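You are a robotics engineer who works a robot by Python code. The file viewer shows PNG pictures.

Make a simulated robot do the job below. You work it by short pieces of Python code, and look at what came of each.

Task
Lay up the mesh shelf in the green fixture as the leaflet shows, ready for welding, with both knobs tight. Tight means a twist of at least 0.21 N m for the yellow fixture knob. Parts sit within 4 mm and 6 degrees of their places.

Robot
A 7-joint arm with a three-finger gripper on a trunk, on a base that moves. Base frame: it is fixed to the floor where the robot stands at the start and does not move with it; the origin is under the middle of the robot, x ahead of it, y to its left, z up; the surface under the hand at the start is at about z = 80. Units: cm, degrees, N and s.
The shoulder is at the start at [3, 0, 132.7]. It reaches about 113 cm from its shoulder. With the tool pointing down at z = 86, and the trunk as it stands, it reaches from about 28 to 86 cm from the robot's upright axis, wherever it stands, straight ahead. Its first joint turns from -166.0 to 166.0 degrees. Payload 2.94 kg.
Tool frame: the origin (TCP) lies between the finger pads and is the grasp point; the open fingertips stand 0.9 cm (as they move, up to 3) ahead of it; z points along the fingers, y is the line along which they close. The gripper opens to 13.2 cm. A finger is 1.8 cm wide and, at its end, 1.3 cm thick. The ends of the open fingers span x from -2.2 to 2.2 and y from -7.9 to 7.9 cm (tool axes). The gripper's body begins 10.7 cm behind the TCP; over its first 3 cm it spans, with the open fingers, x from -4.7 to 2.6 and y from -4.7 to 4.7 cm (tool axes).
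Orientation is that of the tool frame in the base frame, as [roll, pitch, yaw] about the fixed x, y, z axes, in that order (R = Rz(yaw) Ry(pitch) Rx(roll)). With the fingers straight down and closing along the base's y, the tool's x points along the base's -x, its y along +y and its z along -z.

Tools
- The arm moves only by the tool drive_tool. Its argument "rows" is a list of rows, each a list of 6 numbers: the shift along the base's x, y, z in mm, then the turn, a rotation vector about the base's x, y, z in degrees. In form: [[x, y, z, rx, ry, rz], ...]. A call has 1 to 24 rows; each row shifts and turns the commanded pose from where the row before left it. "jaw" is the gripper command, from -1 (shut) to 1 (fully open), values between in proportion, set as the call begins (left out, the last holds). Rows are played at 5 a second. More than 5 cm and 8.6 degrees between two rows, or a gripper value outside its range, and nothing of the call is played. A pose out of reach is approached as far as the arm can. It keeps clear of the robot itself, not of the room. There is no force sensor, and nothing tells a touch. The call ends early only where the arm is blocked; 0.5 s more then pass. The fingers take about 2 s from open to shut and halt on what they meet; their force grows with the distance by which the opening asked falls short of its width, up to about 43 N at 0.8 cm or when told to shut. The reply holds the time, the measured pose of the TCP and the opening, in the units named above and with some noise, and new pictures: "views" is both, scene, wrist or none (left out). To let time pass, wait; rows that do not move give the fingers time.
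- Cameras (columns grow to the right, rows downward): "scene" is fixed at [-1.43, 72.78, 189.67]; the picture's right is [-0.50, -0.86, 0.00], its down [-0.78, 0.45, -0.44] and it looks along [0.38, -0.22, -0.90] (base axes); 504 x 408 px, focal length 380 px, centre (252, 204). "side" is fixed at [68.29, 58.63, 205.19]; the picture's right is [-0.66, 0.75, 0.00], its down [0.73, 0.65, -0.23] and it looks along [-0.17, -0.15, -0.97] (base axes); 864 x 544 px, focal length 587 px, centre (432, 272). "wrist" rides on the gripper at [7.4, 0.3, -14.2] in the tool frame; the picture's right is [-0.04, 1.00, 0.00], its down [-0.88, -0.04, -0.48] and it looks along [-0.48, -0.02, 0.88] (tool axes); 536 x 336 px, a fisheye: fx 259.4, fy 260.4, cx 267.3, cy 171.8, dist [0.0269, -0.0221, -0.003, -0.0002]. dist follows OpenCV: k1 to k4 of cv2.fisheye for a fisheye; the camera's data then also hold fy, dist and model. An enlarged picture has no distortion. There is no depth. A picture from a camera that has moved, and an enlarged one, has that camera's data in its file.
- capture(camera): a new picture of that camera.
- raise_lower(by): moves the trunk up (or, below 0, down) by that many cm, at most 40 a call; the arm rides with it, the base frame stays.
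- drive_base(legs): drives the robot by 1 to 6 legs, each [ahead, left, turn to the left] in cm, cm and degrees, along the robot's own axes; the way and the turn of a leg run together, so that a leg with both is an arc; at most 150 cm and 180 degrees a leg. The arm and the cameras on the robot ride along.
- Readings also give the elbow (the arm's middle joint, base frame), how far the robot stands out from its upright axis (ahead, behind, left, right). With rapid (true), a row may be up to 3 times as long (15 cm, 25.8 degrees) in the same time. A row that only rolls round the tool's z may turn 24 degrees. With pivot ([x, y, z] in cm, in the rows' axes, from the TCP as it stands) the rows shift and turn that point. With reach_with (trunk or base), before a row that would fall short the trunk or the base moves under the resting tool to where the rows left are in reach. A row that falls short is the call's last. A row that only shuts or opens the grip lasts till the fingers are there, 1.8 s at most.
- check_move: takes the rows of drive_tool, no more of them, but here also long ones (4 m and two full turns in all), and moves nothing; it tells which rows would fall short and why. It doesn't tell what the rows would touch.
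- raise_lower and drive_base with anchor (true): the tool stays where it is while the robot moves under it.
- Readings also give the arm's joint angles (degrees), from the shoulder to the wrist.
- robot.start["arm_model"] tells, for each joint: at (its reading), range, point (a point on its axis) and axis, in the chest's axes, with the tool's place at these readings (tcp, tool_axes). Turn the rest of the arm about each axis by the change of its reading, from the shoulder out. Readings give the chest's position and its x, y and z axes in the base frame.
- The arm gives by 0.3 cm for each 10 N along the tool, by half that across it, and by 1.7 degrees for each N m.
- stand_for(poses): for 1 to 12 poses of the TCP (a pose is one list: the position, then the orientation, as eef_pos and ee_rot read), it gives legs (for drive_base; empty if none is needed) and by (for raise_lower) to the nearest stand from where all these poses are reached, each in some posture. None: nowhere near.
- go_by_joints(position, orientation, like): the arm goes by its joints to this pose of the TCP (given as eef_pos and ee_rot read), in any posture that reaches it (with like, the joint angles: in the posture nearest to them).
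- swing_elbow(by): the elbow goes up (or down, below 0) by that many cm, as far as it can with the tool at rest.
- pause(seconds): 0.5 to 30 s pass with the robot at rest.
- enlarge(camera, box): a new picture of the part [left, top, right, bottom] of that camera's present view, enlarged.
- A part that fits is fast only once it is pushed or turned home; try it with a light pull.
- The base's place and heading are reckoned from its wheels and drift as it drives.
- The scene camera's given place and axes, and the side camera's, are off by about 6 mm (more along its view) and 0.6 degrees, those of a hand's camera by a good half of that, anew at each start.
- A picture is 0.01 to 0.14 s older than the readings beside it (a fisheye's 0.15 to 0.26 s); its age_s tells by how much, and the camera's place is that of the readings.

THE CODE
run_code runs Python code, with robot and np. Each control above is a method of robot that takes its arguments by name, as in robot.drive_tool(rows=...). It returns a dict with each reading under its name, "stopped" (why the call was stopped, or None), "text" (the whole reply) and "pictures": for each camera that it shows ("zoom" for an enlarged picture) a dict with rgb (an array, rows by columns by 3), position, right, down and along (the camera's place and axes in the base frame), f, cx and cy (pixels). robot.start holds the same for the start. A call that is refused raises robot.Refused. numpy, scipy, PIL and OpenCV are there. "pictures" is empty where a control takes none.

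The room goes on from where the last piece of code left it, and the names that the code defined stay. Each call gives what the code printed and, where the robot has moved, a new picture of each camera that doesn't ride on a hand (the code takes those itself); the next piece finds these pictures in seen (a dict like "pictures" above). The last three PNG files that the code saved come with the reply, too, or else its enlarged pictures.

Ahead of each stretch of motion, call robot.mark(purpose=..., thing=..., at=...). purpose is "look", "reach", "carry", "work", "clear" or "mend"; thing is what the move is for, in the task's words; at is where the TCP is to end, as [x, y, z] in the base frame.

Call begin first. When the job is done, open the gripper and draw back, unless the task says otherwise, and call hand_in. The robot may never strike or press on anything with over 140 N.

Request:
begin()

```text
The code runs in /workdir/runs/start0.
time: 0.0
eef_pos: [53.65, -6.18, 108.64]
ee_rot: [179.9, 0.0, -180.0]
finger_gap: 13.17
joint angles: [7.0, 15.6, 26.4, 104.4, 0.0, 33.4, -7.0]
elbow: [26.96, -2.55, 168.1]
trunk travel left (down, up): [-39.1, 14.9]
robot x, y, heading: [-0.21, 0.53, -0.1]
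stands out: [59.3, 27.0, 29.4, 27.0]
chest position: [0.57, 0.08, 132.71]
chest axes: [[1.0, 0.0, -0.0045], [0.0, 1.0, -0.0005], [0.0045, 0.0005, 1.0]]
at 0 s; pictures: scene, side
```

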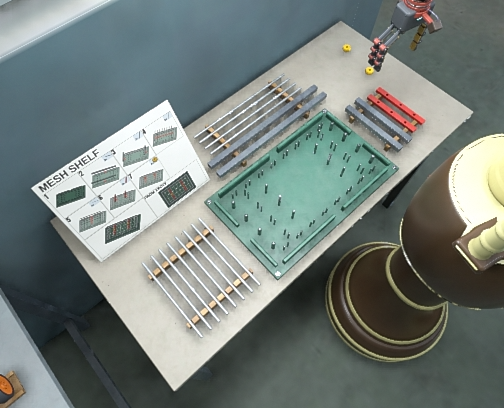

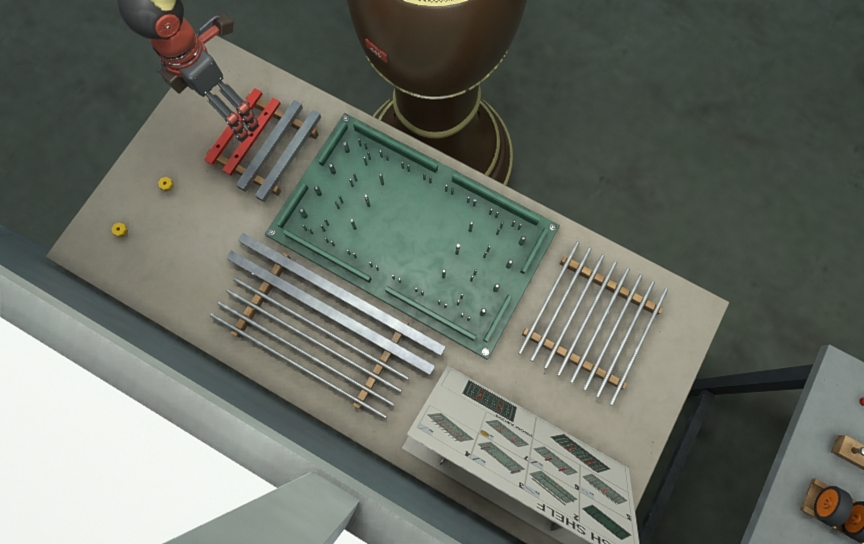

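```python
print(robot.start.keys())
print(robot.start['text'])
print(robot.start['arm_model'])
from PIL import Image
r=robot.enlarge(camera='scene',box=[25,90,215,270])
print({k:(v if k!='rgb' else v.shape) for k,v in r['pictures']['zoom'].items()})
Image.fromarray(r['pictures']['zoom']['rgb']).save('leaf.png')
```

```text
dict_keys(['stopped', 'text', 'time', 'eef_pos', 'ee_rot', 'finger_gap', 'joint angles', 'elbow', 'trunk travel left (down, up)', 'robot x, y, heading', 'stands out', 'chest position', 'chest axes', 'pictures', 'arm_model'])
time: 0.0
eef_pos: [53.65, -6.18, 108.64]
ee_rot: [179.9, 0.0, -180.0]
finger_gap: 13.17
joint angles: [7.0, 15.6, 26.4, 104.4, 0.0, 33.4, -7.0]
elbow: [26.96, -2.55, 168.1]
trunk travel left (down, up): [-39.1, 14.9]
robot x, y, heading: [-0.21, 0.53, -0.1]
stands out: [59.3, 27.0, 29.4, 27.0]
chest position: [0.57, 0.08, 132.71]
chest axes: [[1.0, 0.0, -0.0045], [0.0, 1.0, -0.0005], [0.0045, 0.0005, 1.0]]
{'at': [6.98, 15.64, 26.4, 104.36, 0.04, 33.4, -7.01], 'range': [[-164.0, 164.0], [-84.0, 118.0], [-26.0, 95.0], [2.0, 147.0], [-164.0, 164.0], [-115.0, 115.0], [-172.0, 172.0]], 'point': [[2.49, -0.06, -17.68], [2.41, -0.07, 0.12], [8.3, -0.81, 21.68], [26.16, -3.01, 35.58], [36.89, -4.32, 26.92], [52.41, -6.19, 3.6], [52.47, -6.19, -3.4]], 'axis': [[0.0045, 0.0005, -1.0], [0.1215, 0.9926, 0.001], [0.1215, 0.9926, 0.001], [0.1215, 0.9926, 0.001], [0.5529, -0.0668, -0.8306], [0.1221, 0.9925, 0.0014], [0.0079, 0.0004, -1.0]], 'slides': [False, False, False, False, False, False, False], 'tcp': [52.62, -6.18, -23.19], 'tool_axes': [[-1.0, 0.0, -0.0079], [0.0, 1.0, 0.0004], [0.0079, 0.0004, -1.0]]}
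{'position': array([ -1.43,  72.78, 189.67]), 'right': array([-0.5027, -0.8644,  0.    ]), 'down': array([-0.778 ,  0.4525, -0.4358]), 'along': array([ 0.3768, -0.2191, -0.9   ]), 'f': 862.0, 'cx': 551.2, 'cy': 258.4, 'age_s': 0.115, 'rgb': (408, 504, 3)}
at 0 s; pictures: leaf.png
```

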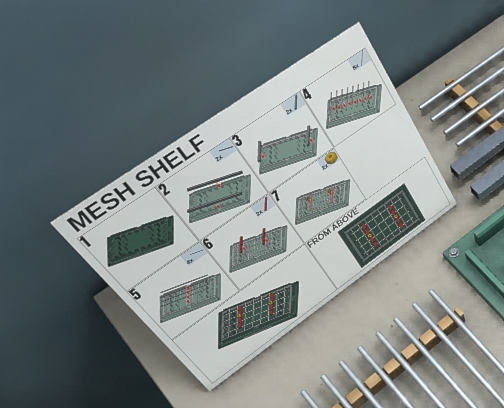

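```python
import cv2
def Z(cam,box,name=None,scale=2):
    r=robot.enlarge(camera=cam,box=box)
    p=r['pictures']['zoom']
    if name:
        im=Image.fromarray(p['rgb']); im=im.resize((int(im.width*scale),int(im.height*scale)),Image.LANCZOS); im.save(name)
    return p
Z('scene',[50,130,134,198],'a.png')
Z('scene',[110,100,194,168],'b.png')
Z('scene',[70,180,154,248],'c.png')
```

```text
at 0 s; pictures: a.png, b.png, c.png
```

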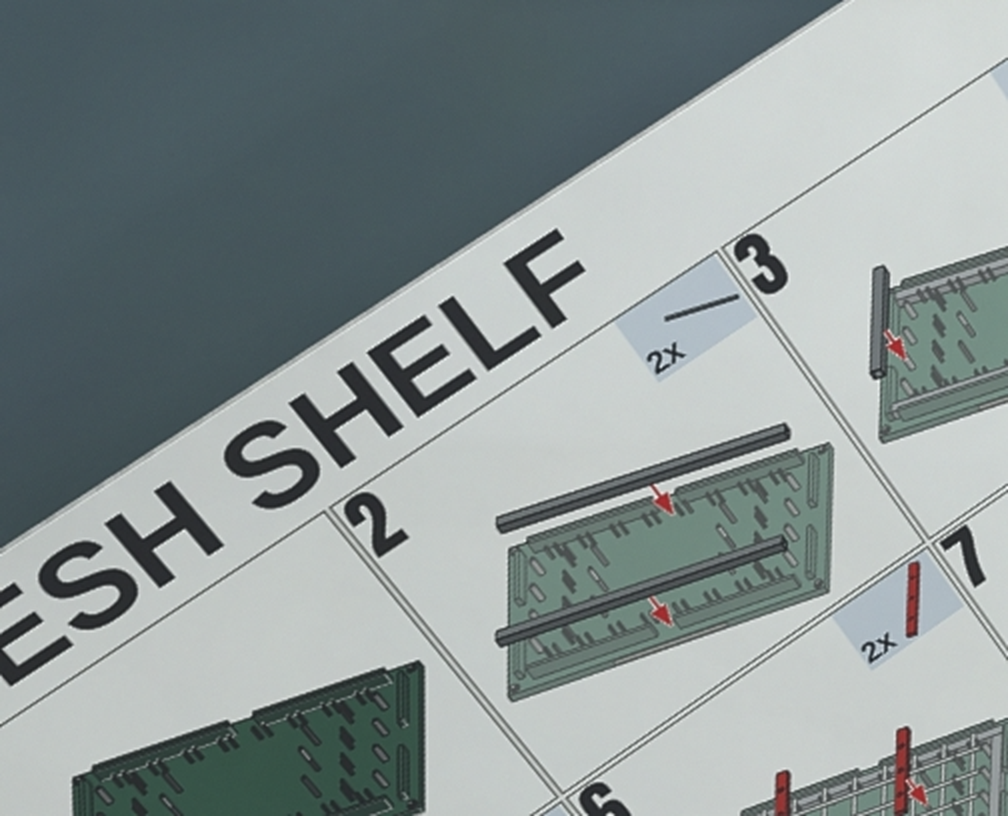

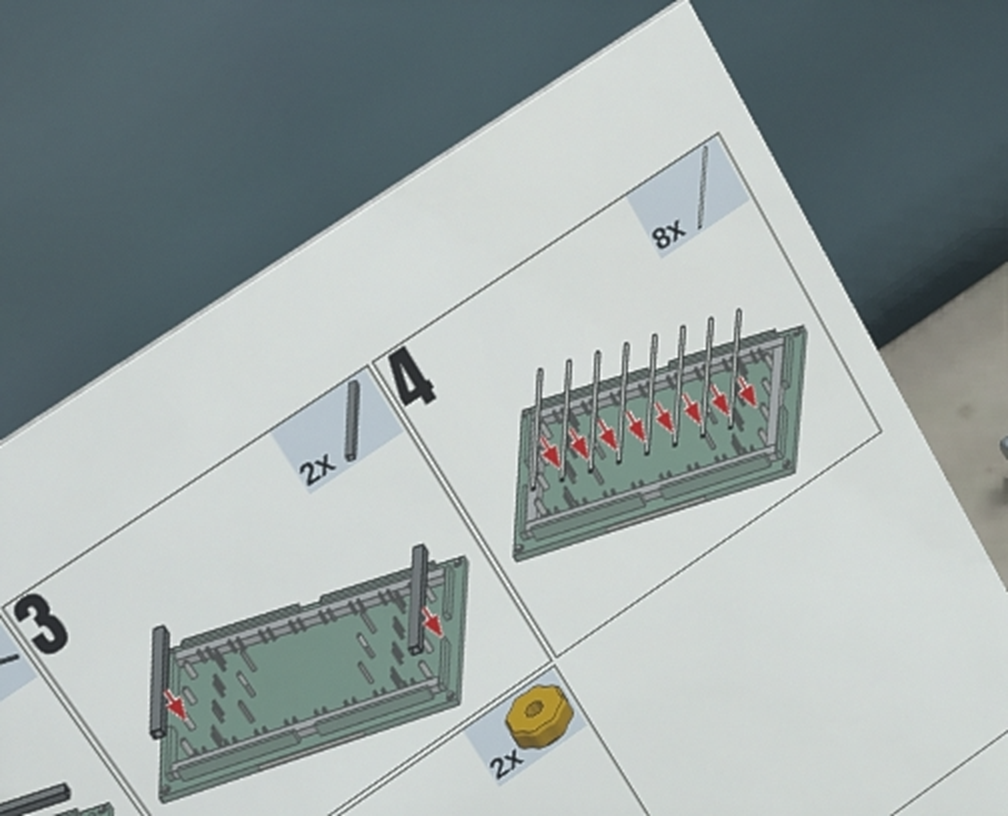

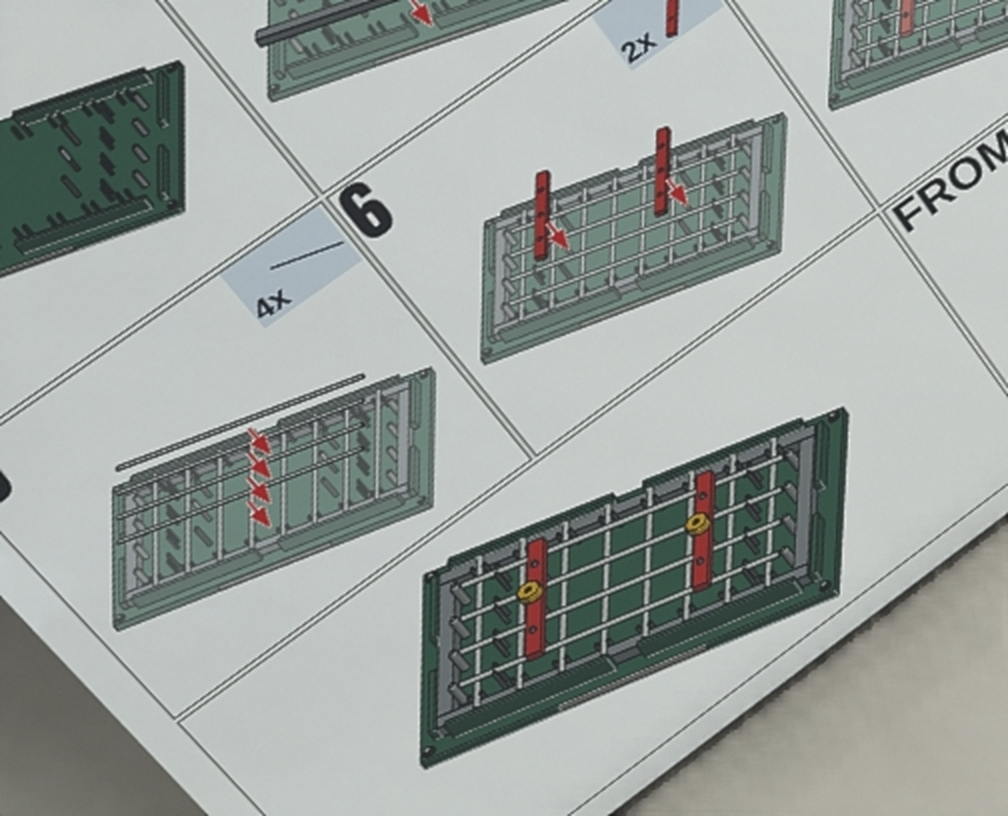

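```python
Z('scene',[125,150,209,218],'a.png')
Z('side',[400,360,544,450],'b.png',1.5)
Z('side',[500,420,644,510],'c.png',1.5)
```

```text
at 0 s; pictures: a.png, b.png, c.png
```

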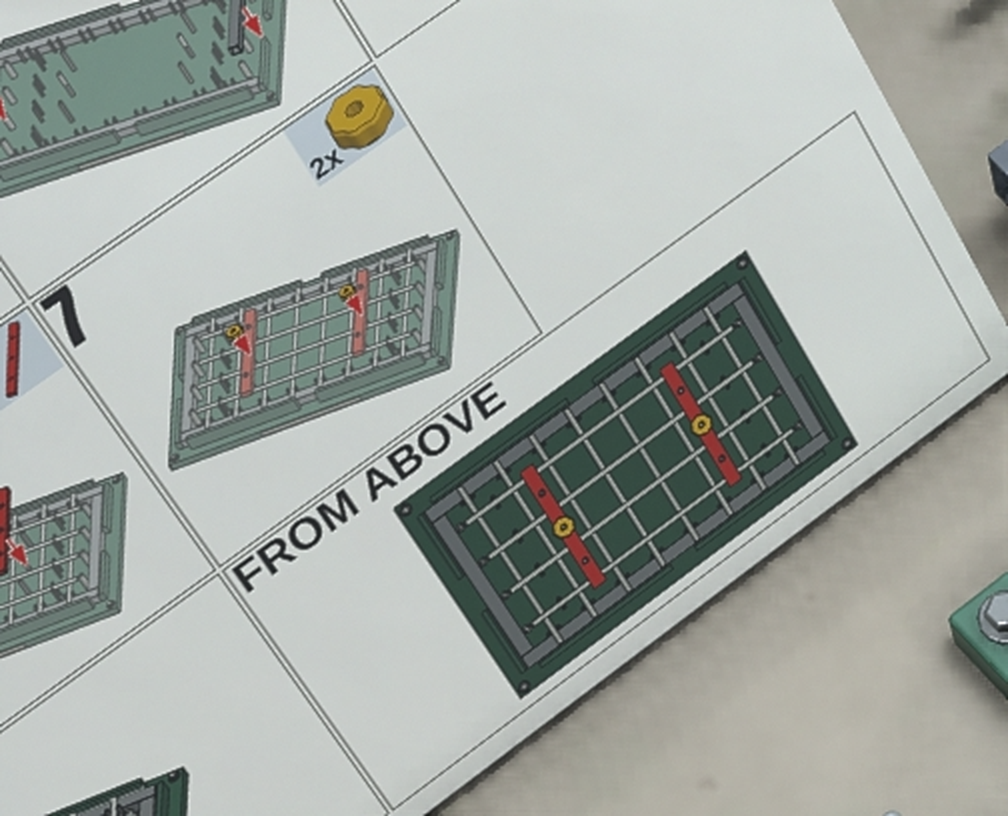

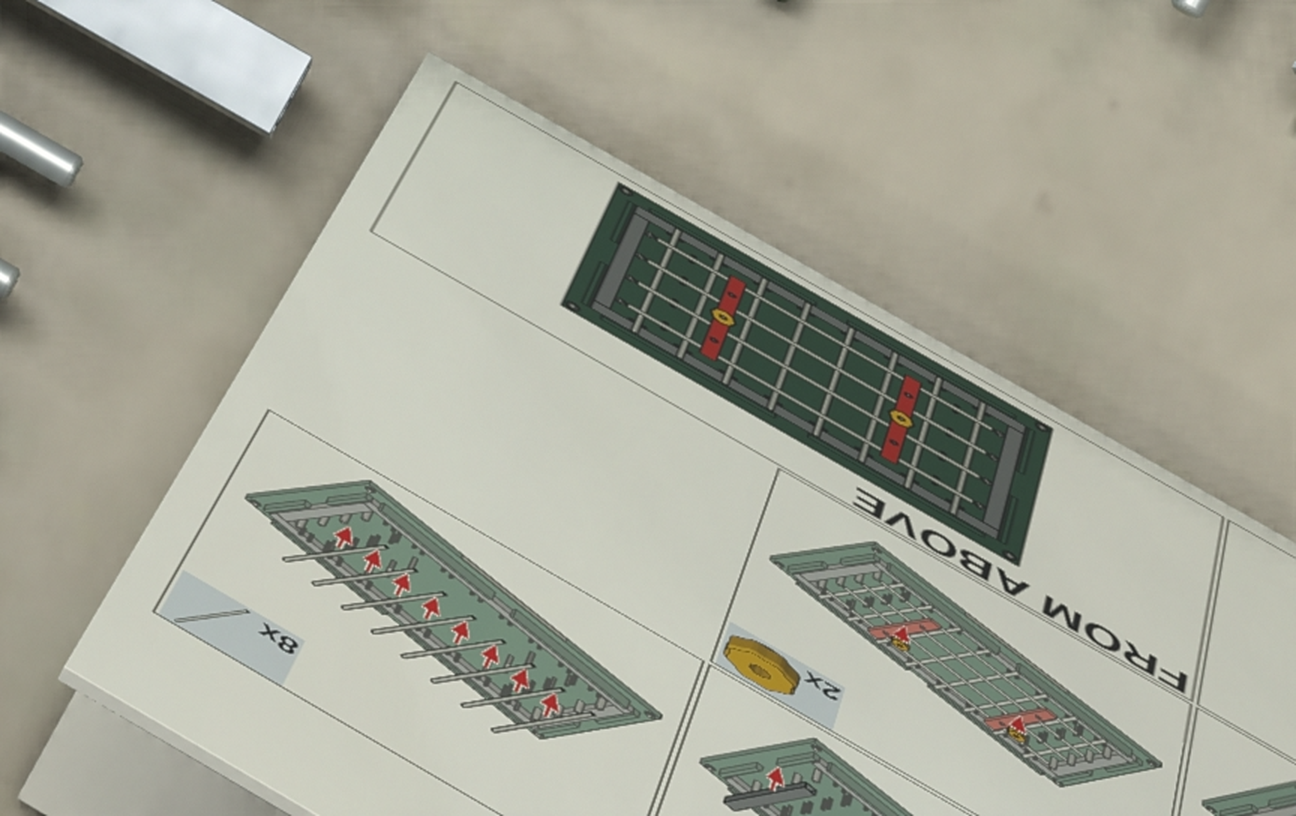

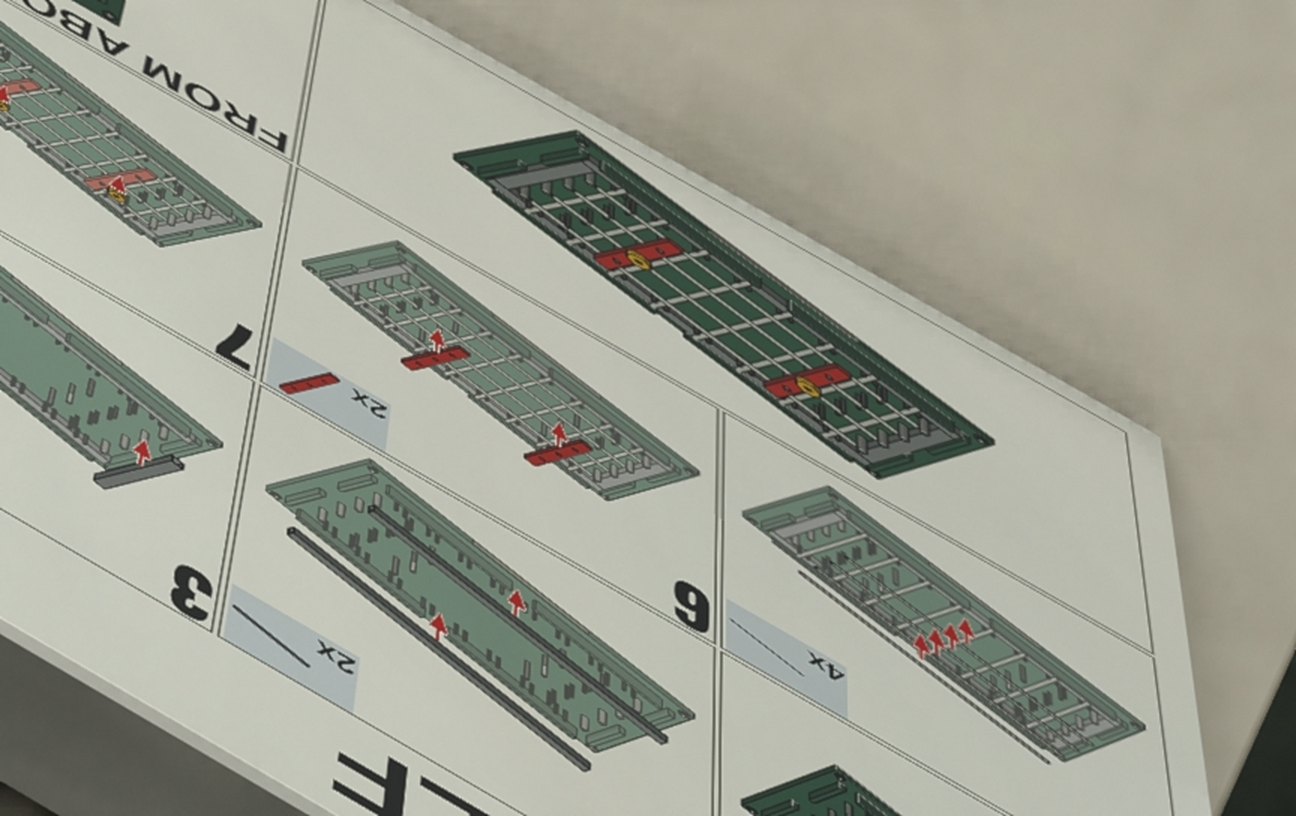

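```python
Z('side',[255,105,575,365],'a.png',1.7)
Z('side',[260,105,420,265],'b.png',1.7)
Z('side',[410,205,570,365],'c.png',1.7)
```

```text
at 0 s; pictures: a.png, b.png, c.png
```

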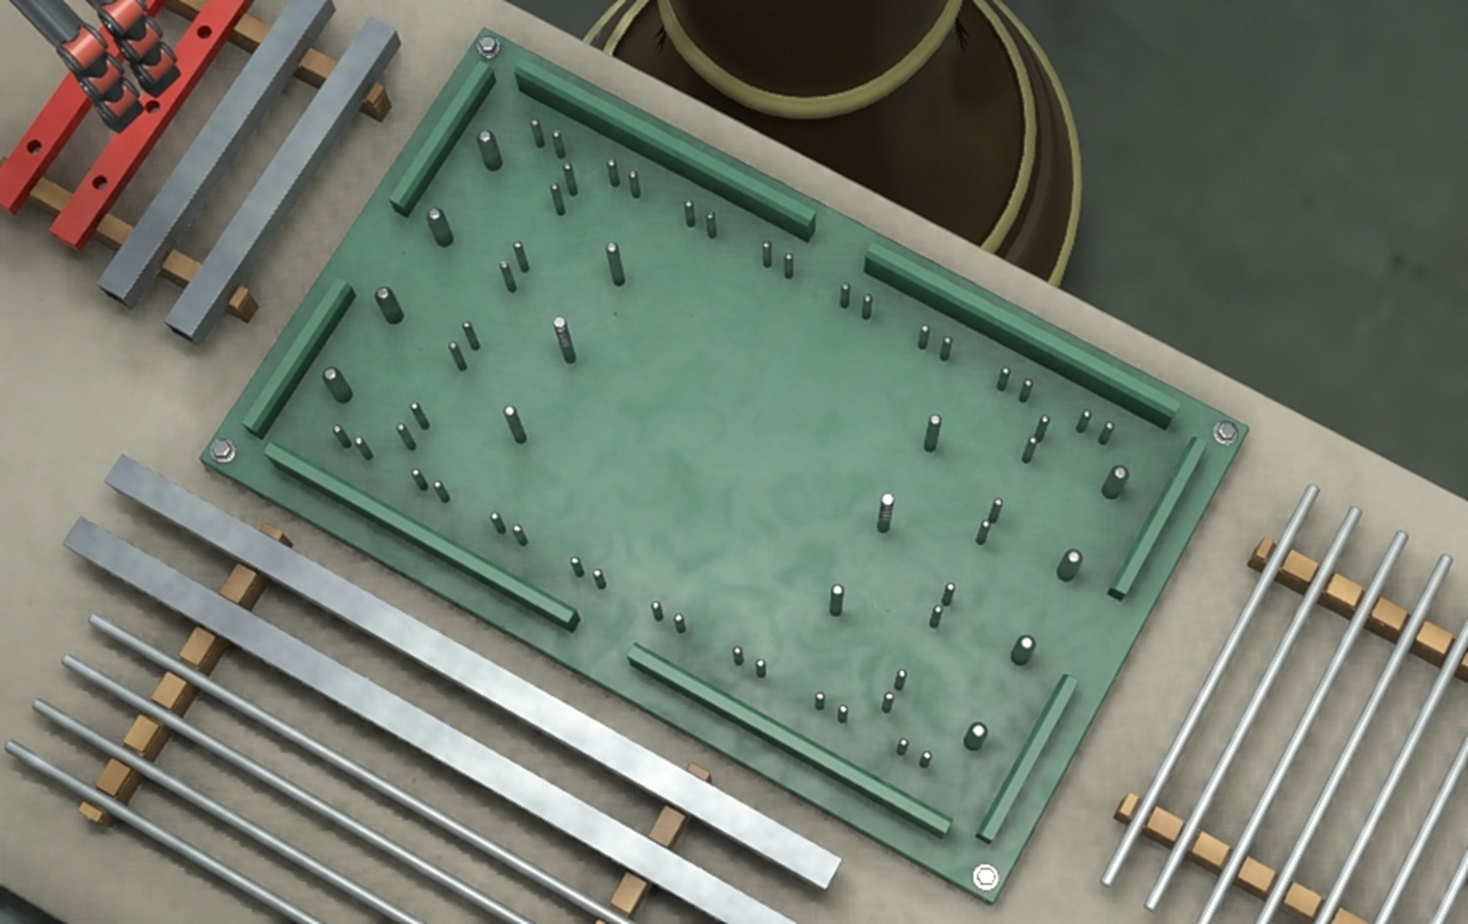

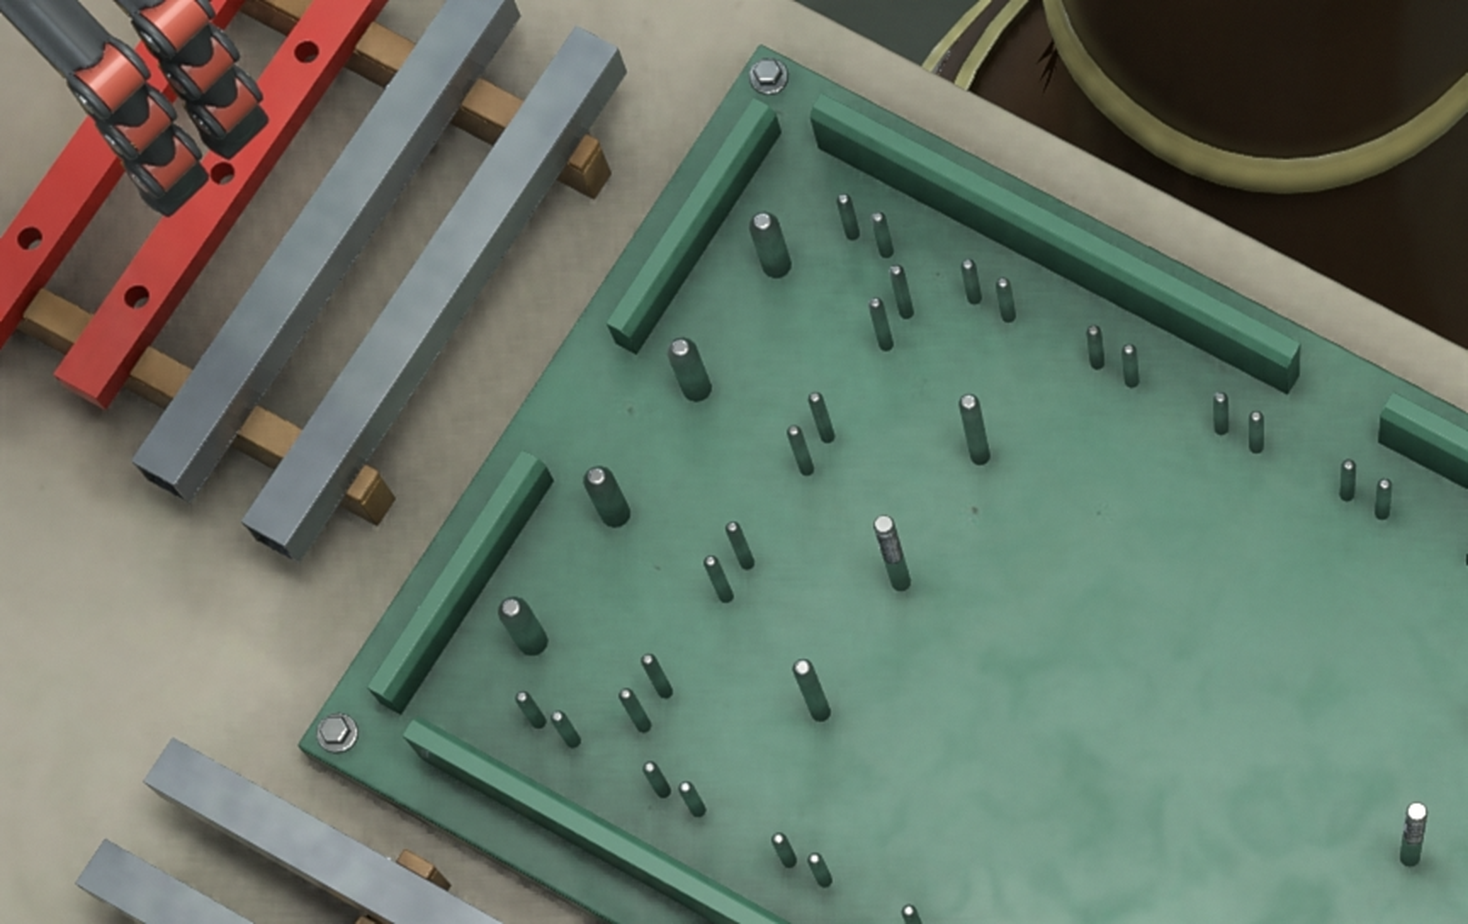

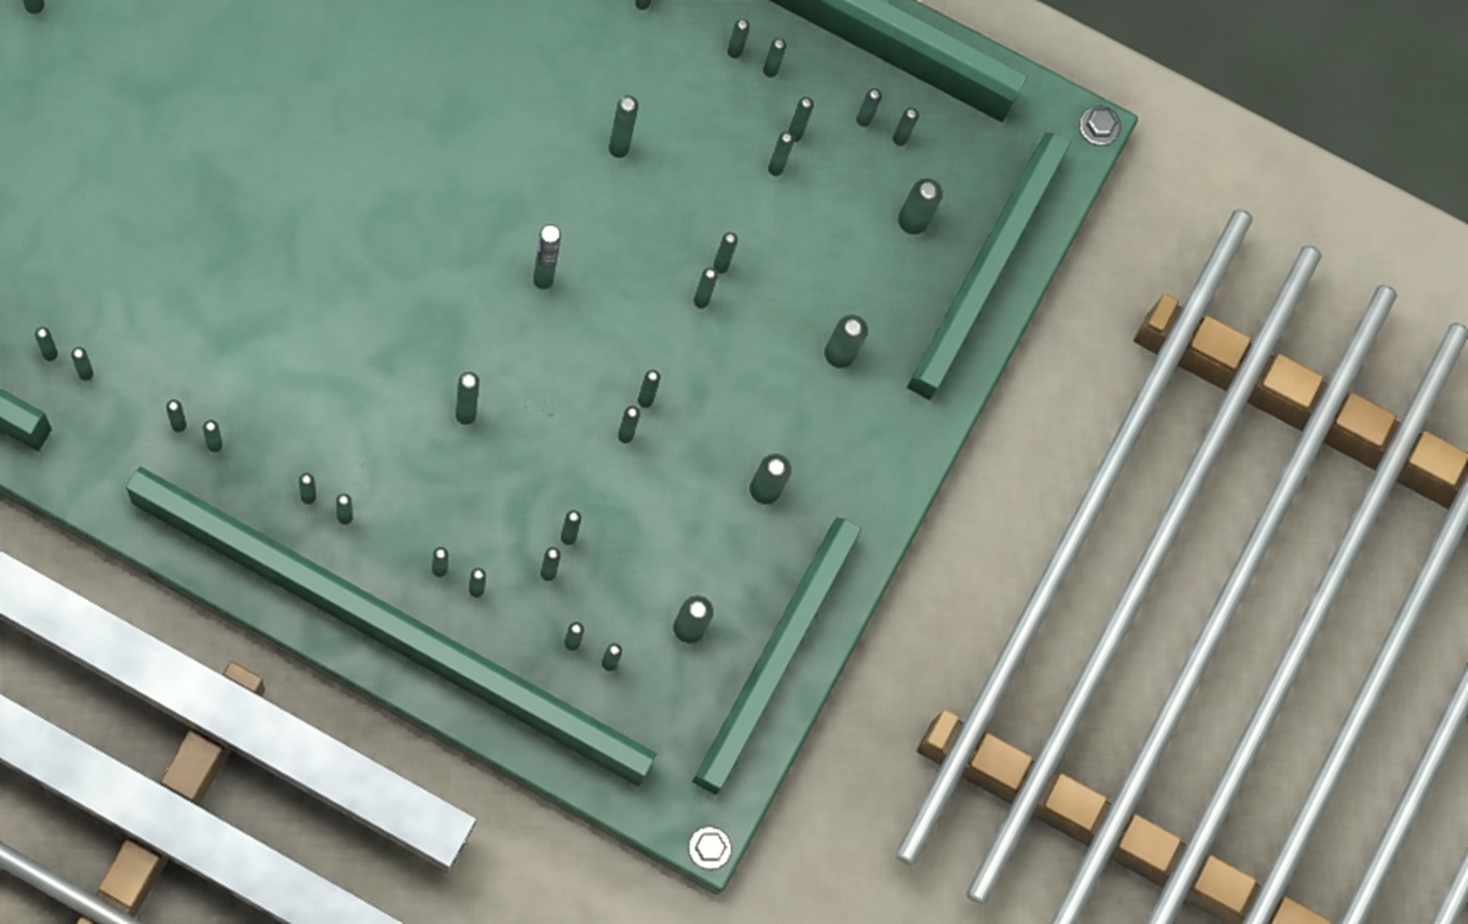

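```python
Z('side',[90,70,330,260],'a.png',1.7)
Z('scene',[195,95,405,290],'b.png',2.5)
r=robot.capture(camera='wrist'); print(r['text'])
p=r['pictures']['wrist']; print({k:(v if k!='rgb' else v.shape) for k,v in p.items()})
Image.fromarray(p['rgb']).resize((1340,840),Image.LANCZOS).save('c.png')
W0=p
```

```text
taken
{'position': array([ 46.29,  -5.65, 122.88]), 'right': array([ 4.310e-02,  9.991e-01, -2.000e-04]), 'down': array([ 0.8789, -0.0378,  0.4755]), 'along': array([ 0.475 , -0.0206, -0.8797]), 'f': 259.4, 'cx': 267.3, 'cy': 171.8, 'fy': 260.4, 'dist': array([ 0.0269, -0.0221, -0.003 , -0.0002]), 'model': 'fisheye', 'age_s': 0.233, 'rgb': (336, 536, 3)}
at 0 s; pictures: a.png, b.png, c.png
```

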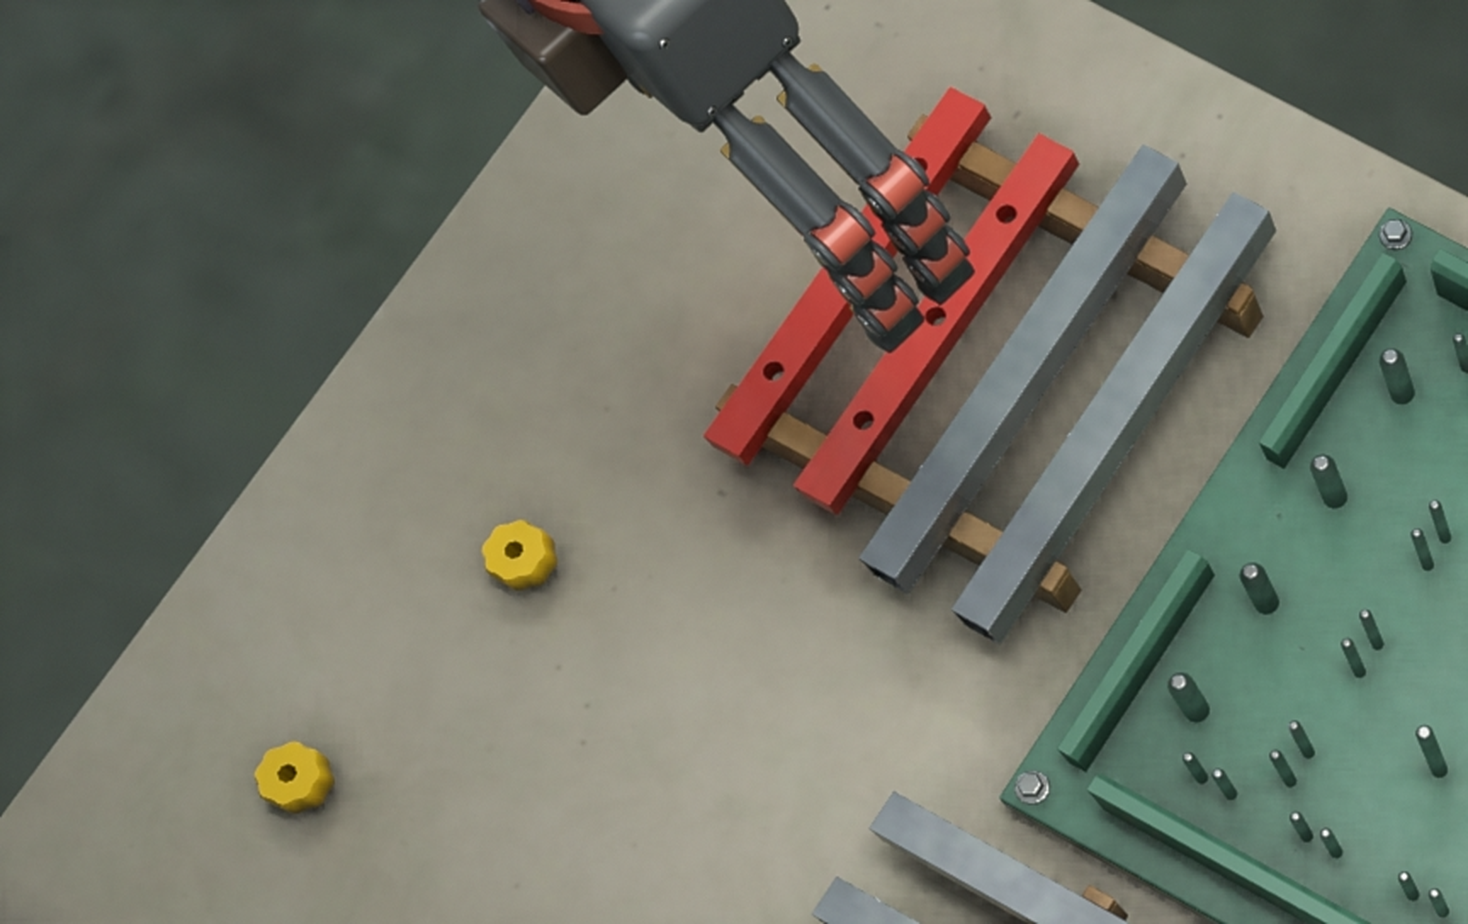

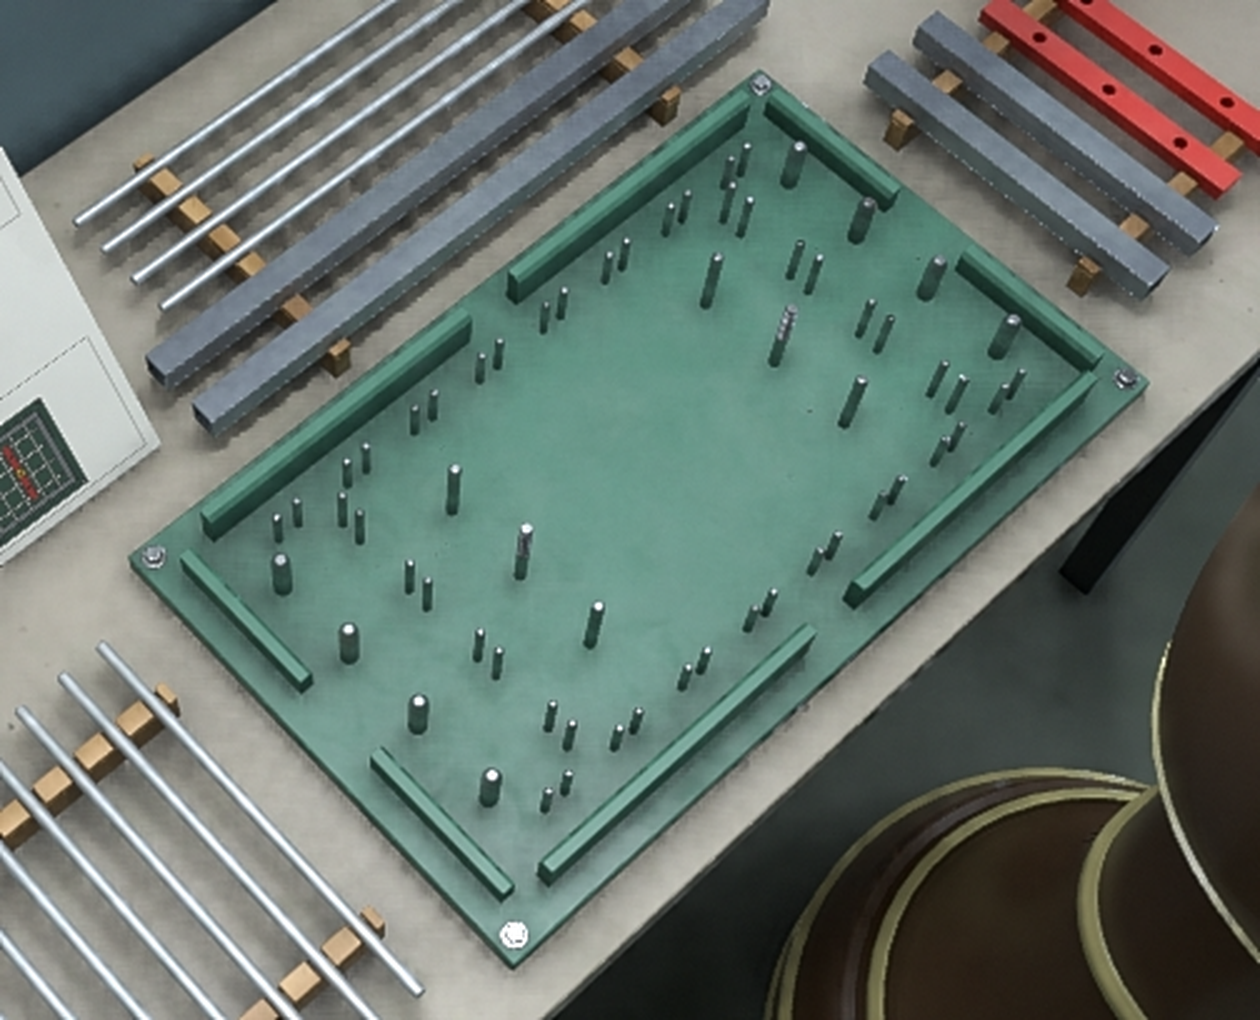

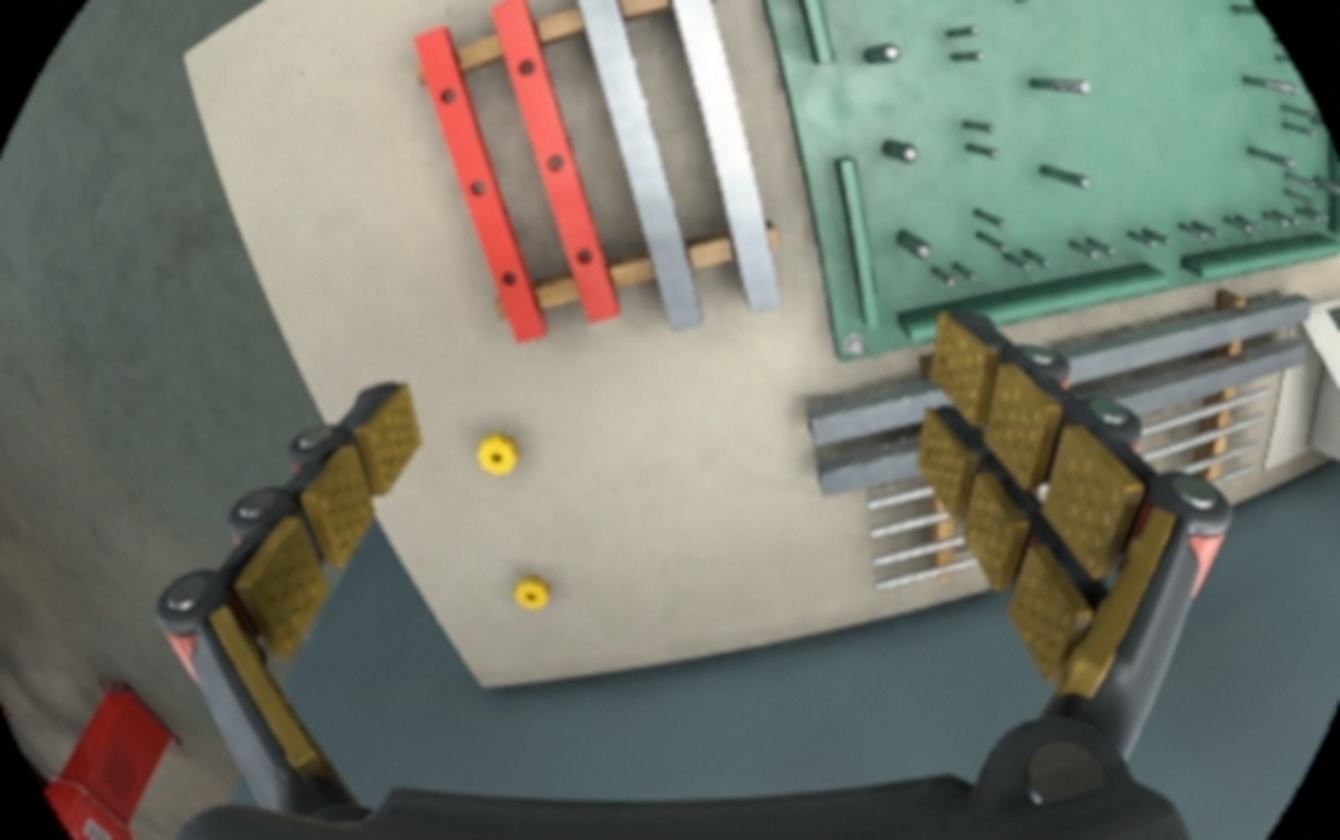

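```python
from scipy.spatial.transform import Rotation as Rot
import pickle, time
np.set_printoptions(precision=3,suppress=True,linewidth=160)
def Rcam(p):
    R=np.array([p['right'],p['down'],p['along']],float)
    u,s,vt=np.linalg.svd(R); return u@vt
def proj(p,X):
    X=np.asarray(X,float); c=(X-p['position'])@Rcam(p).T
    if p.get('model')=='fisheye':
        r=np.hypot(c[...,0],c[...,1]); th=np.arctan2(r,c[...,2]); k=p['dist']
        td=th*(1+k[0]*th**2+k[1]*th**4+k[2]*th**6+k[3]*th**8); s=td/np.maximum(r,1e-9)
        return np.stack([p['f']*c[...,0]*s+p['cx'],p['fy']*c[...,1]*s+p['cy']],-1)
    return np.stack([p['f']*c[...,0]/c[...,2]+p['cx'],p.get('fy',p['f'])*c[...,1]/c[...,2]+p['cy']],-1)
def ray(p,uv):
    uv=np.asarray(uv,float)
    x=(uv[...,0]-p['cx'])/p['f']; y=(uv[...,1]-p['cy'])/p.get('fy',p['f'])
    if p.get('model')=='fisheye':
        td=np.hypot(x,y); th=td.copy(); k=p['dist']
        for i in range(30): th=td/(1+k[0]*th**2+k[1]*th**4+k[2]*th**6+k[3]*th**8)
        s=np.sin(th)/np.maximum(td,1e-9); d=np.stack([x*s,y*s,np.cos(th)],-1)
    else:
        d=np.stack([x,y,np.ones_like(x)],-1); d/=np.linalg.norm(d,axis=-1,keepdims=True)
    return d@Rcam(p)
def onz(p,uv,z):
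    d=ray(p,uv); t=(z-p['position'][2])/d[...,2]; return p['position']+d*t[...,None]
def tri(obs):
    A=np.zeros((3,3));b=np.zeros(3)
    for p,uv in obs:
        d=ray(p,uv);M=np.eye(3)-np.outer(d,d);A+=M;b+=M@p['position']
    X=np.linalg.solve(A,b)
    return X,[float(np.linalg.norm(np.cross(ray(p,uv),X-p['position']))) for p,uv in obs]
for c in ['scene','side']:
    print({k:(v if k!='rgb' else v.shape) for k,v in robot.start['pictures'][c].items()})
for box in ([0,0,144,90],[100,100,244,191],[100,100,208,168],[100,100,200,200]):
    p=Z('side',box); print(box,{k:(v if k!='rgb' else v.shape) for k,v in p.items() if k in('f','cx','cy','rgb','along')})
for box in ([0,0,84,68],[100,100,184,168]):
    p=Z('scene',box); print(box,{k:(v if k!='rgb' else v.shape) for k,v in p.items() if k in('f','cx','cy','rgb','along')})
for box in ([0,0,134,84],[268,0,402,84],[200,126,334,210]):
    p=Z('wrist',box); print(box,{k:(v if k!='rgb' else v.shape) for k,v in p.items() })
p=Z('wrist',[300,0,500,126],'a.png',2)
```

```text
{'position': array([ -1.43,  72.78, 189.67]), 'right': array([-0.503, -0.864,  0.   ]), 'down': array([-0.778,  0.453, -0.436]), 'along': array([ 0.377, -0.219, -0.9  ]), 'f': 380.3, 'cx': 252.0, 'cy': 204.0, 'age_s': 0.115, 'rgb': (408, 504, 3)}
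{'position': array([ 68.29,  58.63, 205.19]), 'right': array([-0.665,  0.747,  0.   ]), 'down': array([ 0.727,  0.647, -0.231]), 'along': array([-0.173, -0.154, -0.973]), 'f': 587.3, 'cx': 432.0, 'cy': 272.0, 'age_s': 0.108, 'rgb': (544, 864, 3)}
[0, 0, 144, 90] {'along': array([-0.173, -0.154, -0.973]), 'f': 3523.6, 'cx': 2592.0, 'cy': 1632.0, 'rgb': (544, 864, 3)}
[100, 100, 244, 191] {'along': array([-0.173, -0.154, -0.973]), 'f': 3510.7, 'cx': 1986.3, 'cy': 1028.2, 'rgb': (544, 864, 3)}
[100, 100, 208, 168] {'along': array([-0.173, -0.154, -0.973]), 'f': 4698.2, 'cx': 2656.0, 'cy': 1376.0, 'rgb': (544, 864, 3)}
[100, 100, 200, 200] {'along': array([-0.173, -0.154, -0.973]), 'f': 3194.7, 'cx': 1966.1, 'cy': 935.7, 'rgb': (544, 864, 3)}
[0, 0, 84, 68] {'along': array([ 0.377, -0.219, -0.9  ]), 'f': 2281.9, 'cx': 1512.0, 'cy': 1224.0, 'rgb': (408, 504, 3)}
[100, 100, 184, 168] {'along': array([ 0.377, -0.219, -0.9  ]), 'f': 2281.9, 'cx': 912.0, 'cy': 624.0, 'rgb': (408, 504, 3)}
[0, 0, 134, 84] {'position': array([ 46.29,  -5.65, 122.88]), 'right': array([ 0.043,  0.999, -0.   ]), 'down': array([ 0.879, -0.038,  0.475]), 'along': array([ 0.475, -0.021, -0.88 ]), 'f': 304.4, 'cx': 652.7, 'cy': 652.7, 'age_s': 0.233, 'rgb': (536, 536, 3)}
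[268, 0, 402, 84] {'position': array([ 46.29,  -5.65, 122.88]), 'right': array([ 0.043,  0.999, -0.   ]), 'down': array([ 0.879, -0.038,  0.475]), 'along': array([ 0.475, -0.021, -0.88 ]), 'f': 790.0, 'cx': -2.6, 'cy': 748.0, 'age_s': 0.233, 'rgb': (536, 536, 3)}
[200, 126, 334, 210] {'position': array([ 46.29,  -5.65, 122.88]), 'right': array([ 0.043,  0.999, -0.   ]), 'down': array([ 0.879, -0.038,  0.475]), 'along': array([ 0.475, -0.021, -0.88 ]), 'f': 1006.4, 'cx': 269.1, 'cy': 283.2, 'age_s': 0.233, 'rgb': (536, 536, 3)}
at 0 s; pictures: a.png
```

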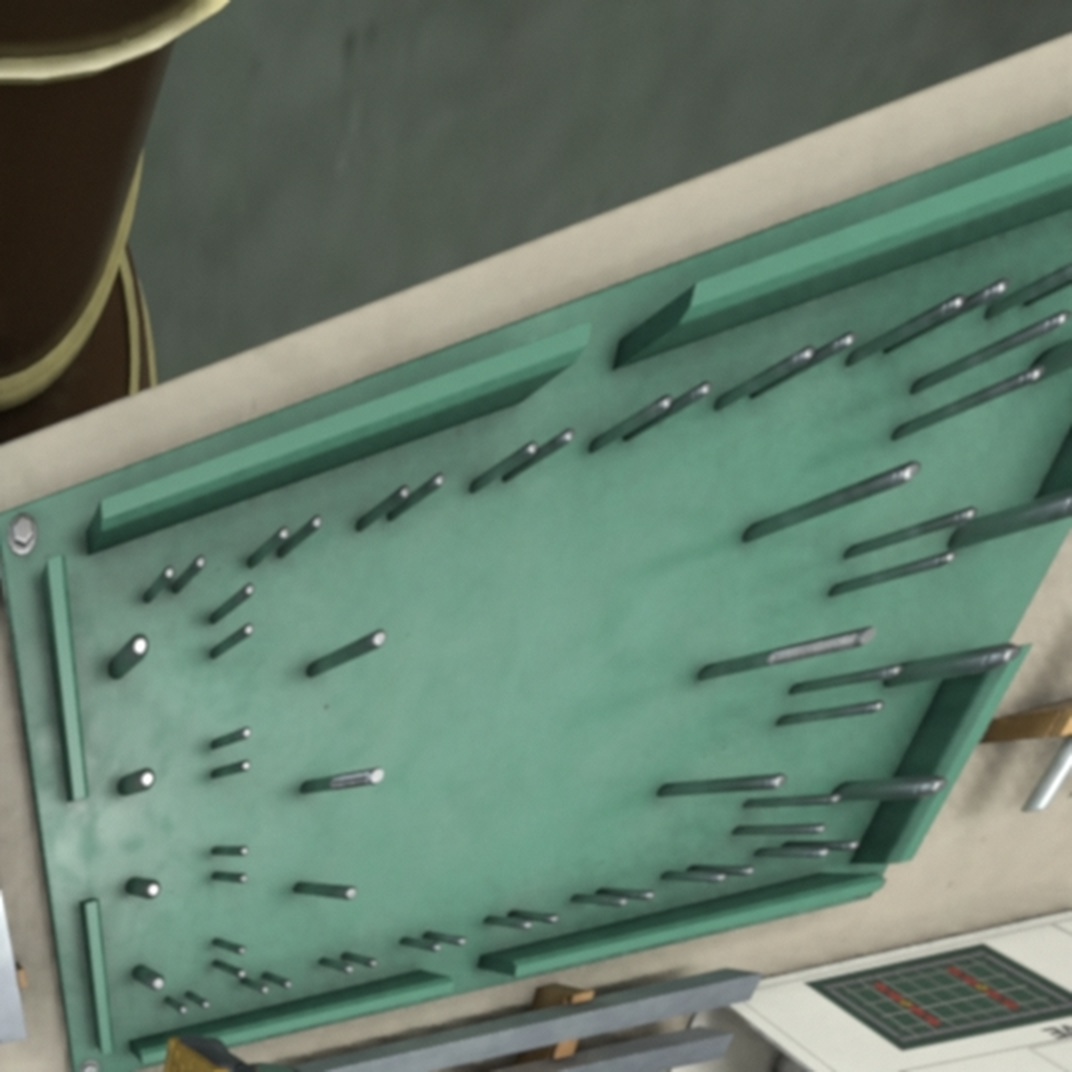

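```python
def mosaic(cam,x0=None,x1=None,y0=None,y1=None,n=1):
    if cam=='side': W,H=864,544; w,h=108,68; k=8
    else: W,H=504,408; w,h=84,68; k=6
    x0=0 if x0 is None else x0; y0=0 if y0 is None else y0; x1=W if x1 is None else x1; y1=H if y1 is None else y1
    nx=int(np.ceil((x1-x0)/w)); ny=int(np.ceil((y1-y0)/h))
    x0=min(x0,W-nx*w); y0=min(y0,H-ny*h)
    out=np.zeros((ny*H,nx*W,3),np.uint8)
    for j in range(ny):
        for i in range(nx):
            p=Z(cam,[x0+i*w,y0+j*h,x0+(i+1)*w,y0+(j+1)*h])
            if i==0 and j==0: P=dict(p)
            out[j*H:(j+1)*H,i*W:(i+1)*W]=p['rgb']
    P['rgb']=out; P['cx']-=0.5; P['cy']-=0.5; P['cam']=cam
    return P
t=time.time()
S0=mosaic('side',0,756,0,476); C0=mosaic('scene',84,504,0,408)
print(time.time()-t, S0['rgb'].shape,C0['rgb'].shape,S0['f'],S0['cx'],S0['cy'],C0['f'],C0['cx'],C0['cy'])
def ortho(p,z,c,ang,w,h,s):
    # picture: right = direction ang (deg), up = ang+90 ; c centre; w,h cm ; s px/cm
    a=np.radians(ang); e1=np.array([np.cos(a),np.sin(a),0]); e2=np.array([-np.sin(a),np.cos(a),0])
    u=(np.arange(int(w*s))-(int(w*s)-1)/2)/s; v=-(np.arange(int(h*s))-(int(h*s)-1)/2)/s
    U,V=np.meshgrid(u,v); X=np.array([c[0],c[1],z])+U[...,None]*e1+V[...,None]*e2
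    uv=proj(p,X).astype(np.float32)
    return cv2.remap(p['rgb'],uv[...,0],uv[...,1],cv2.INTER_CUBIC)
Image.fromarray(ortho(S0,80,(45,35),-90,150,90,10)).save('a.png')
Image.fromarray(ortho(C0,80,(45,35),-90,150,90,10)).save('b.png')
```

```text
76.03511381149292 (3808, 6048, 3) (2448, 2520, 3) 4698.2 3455.5 2175.5 2281.9 1007.5 1223.5
at 0 s; pictures: a.png, b.png
```

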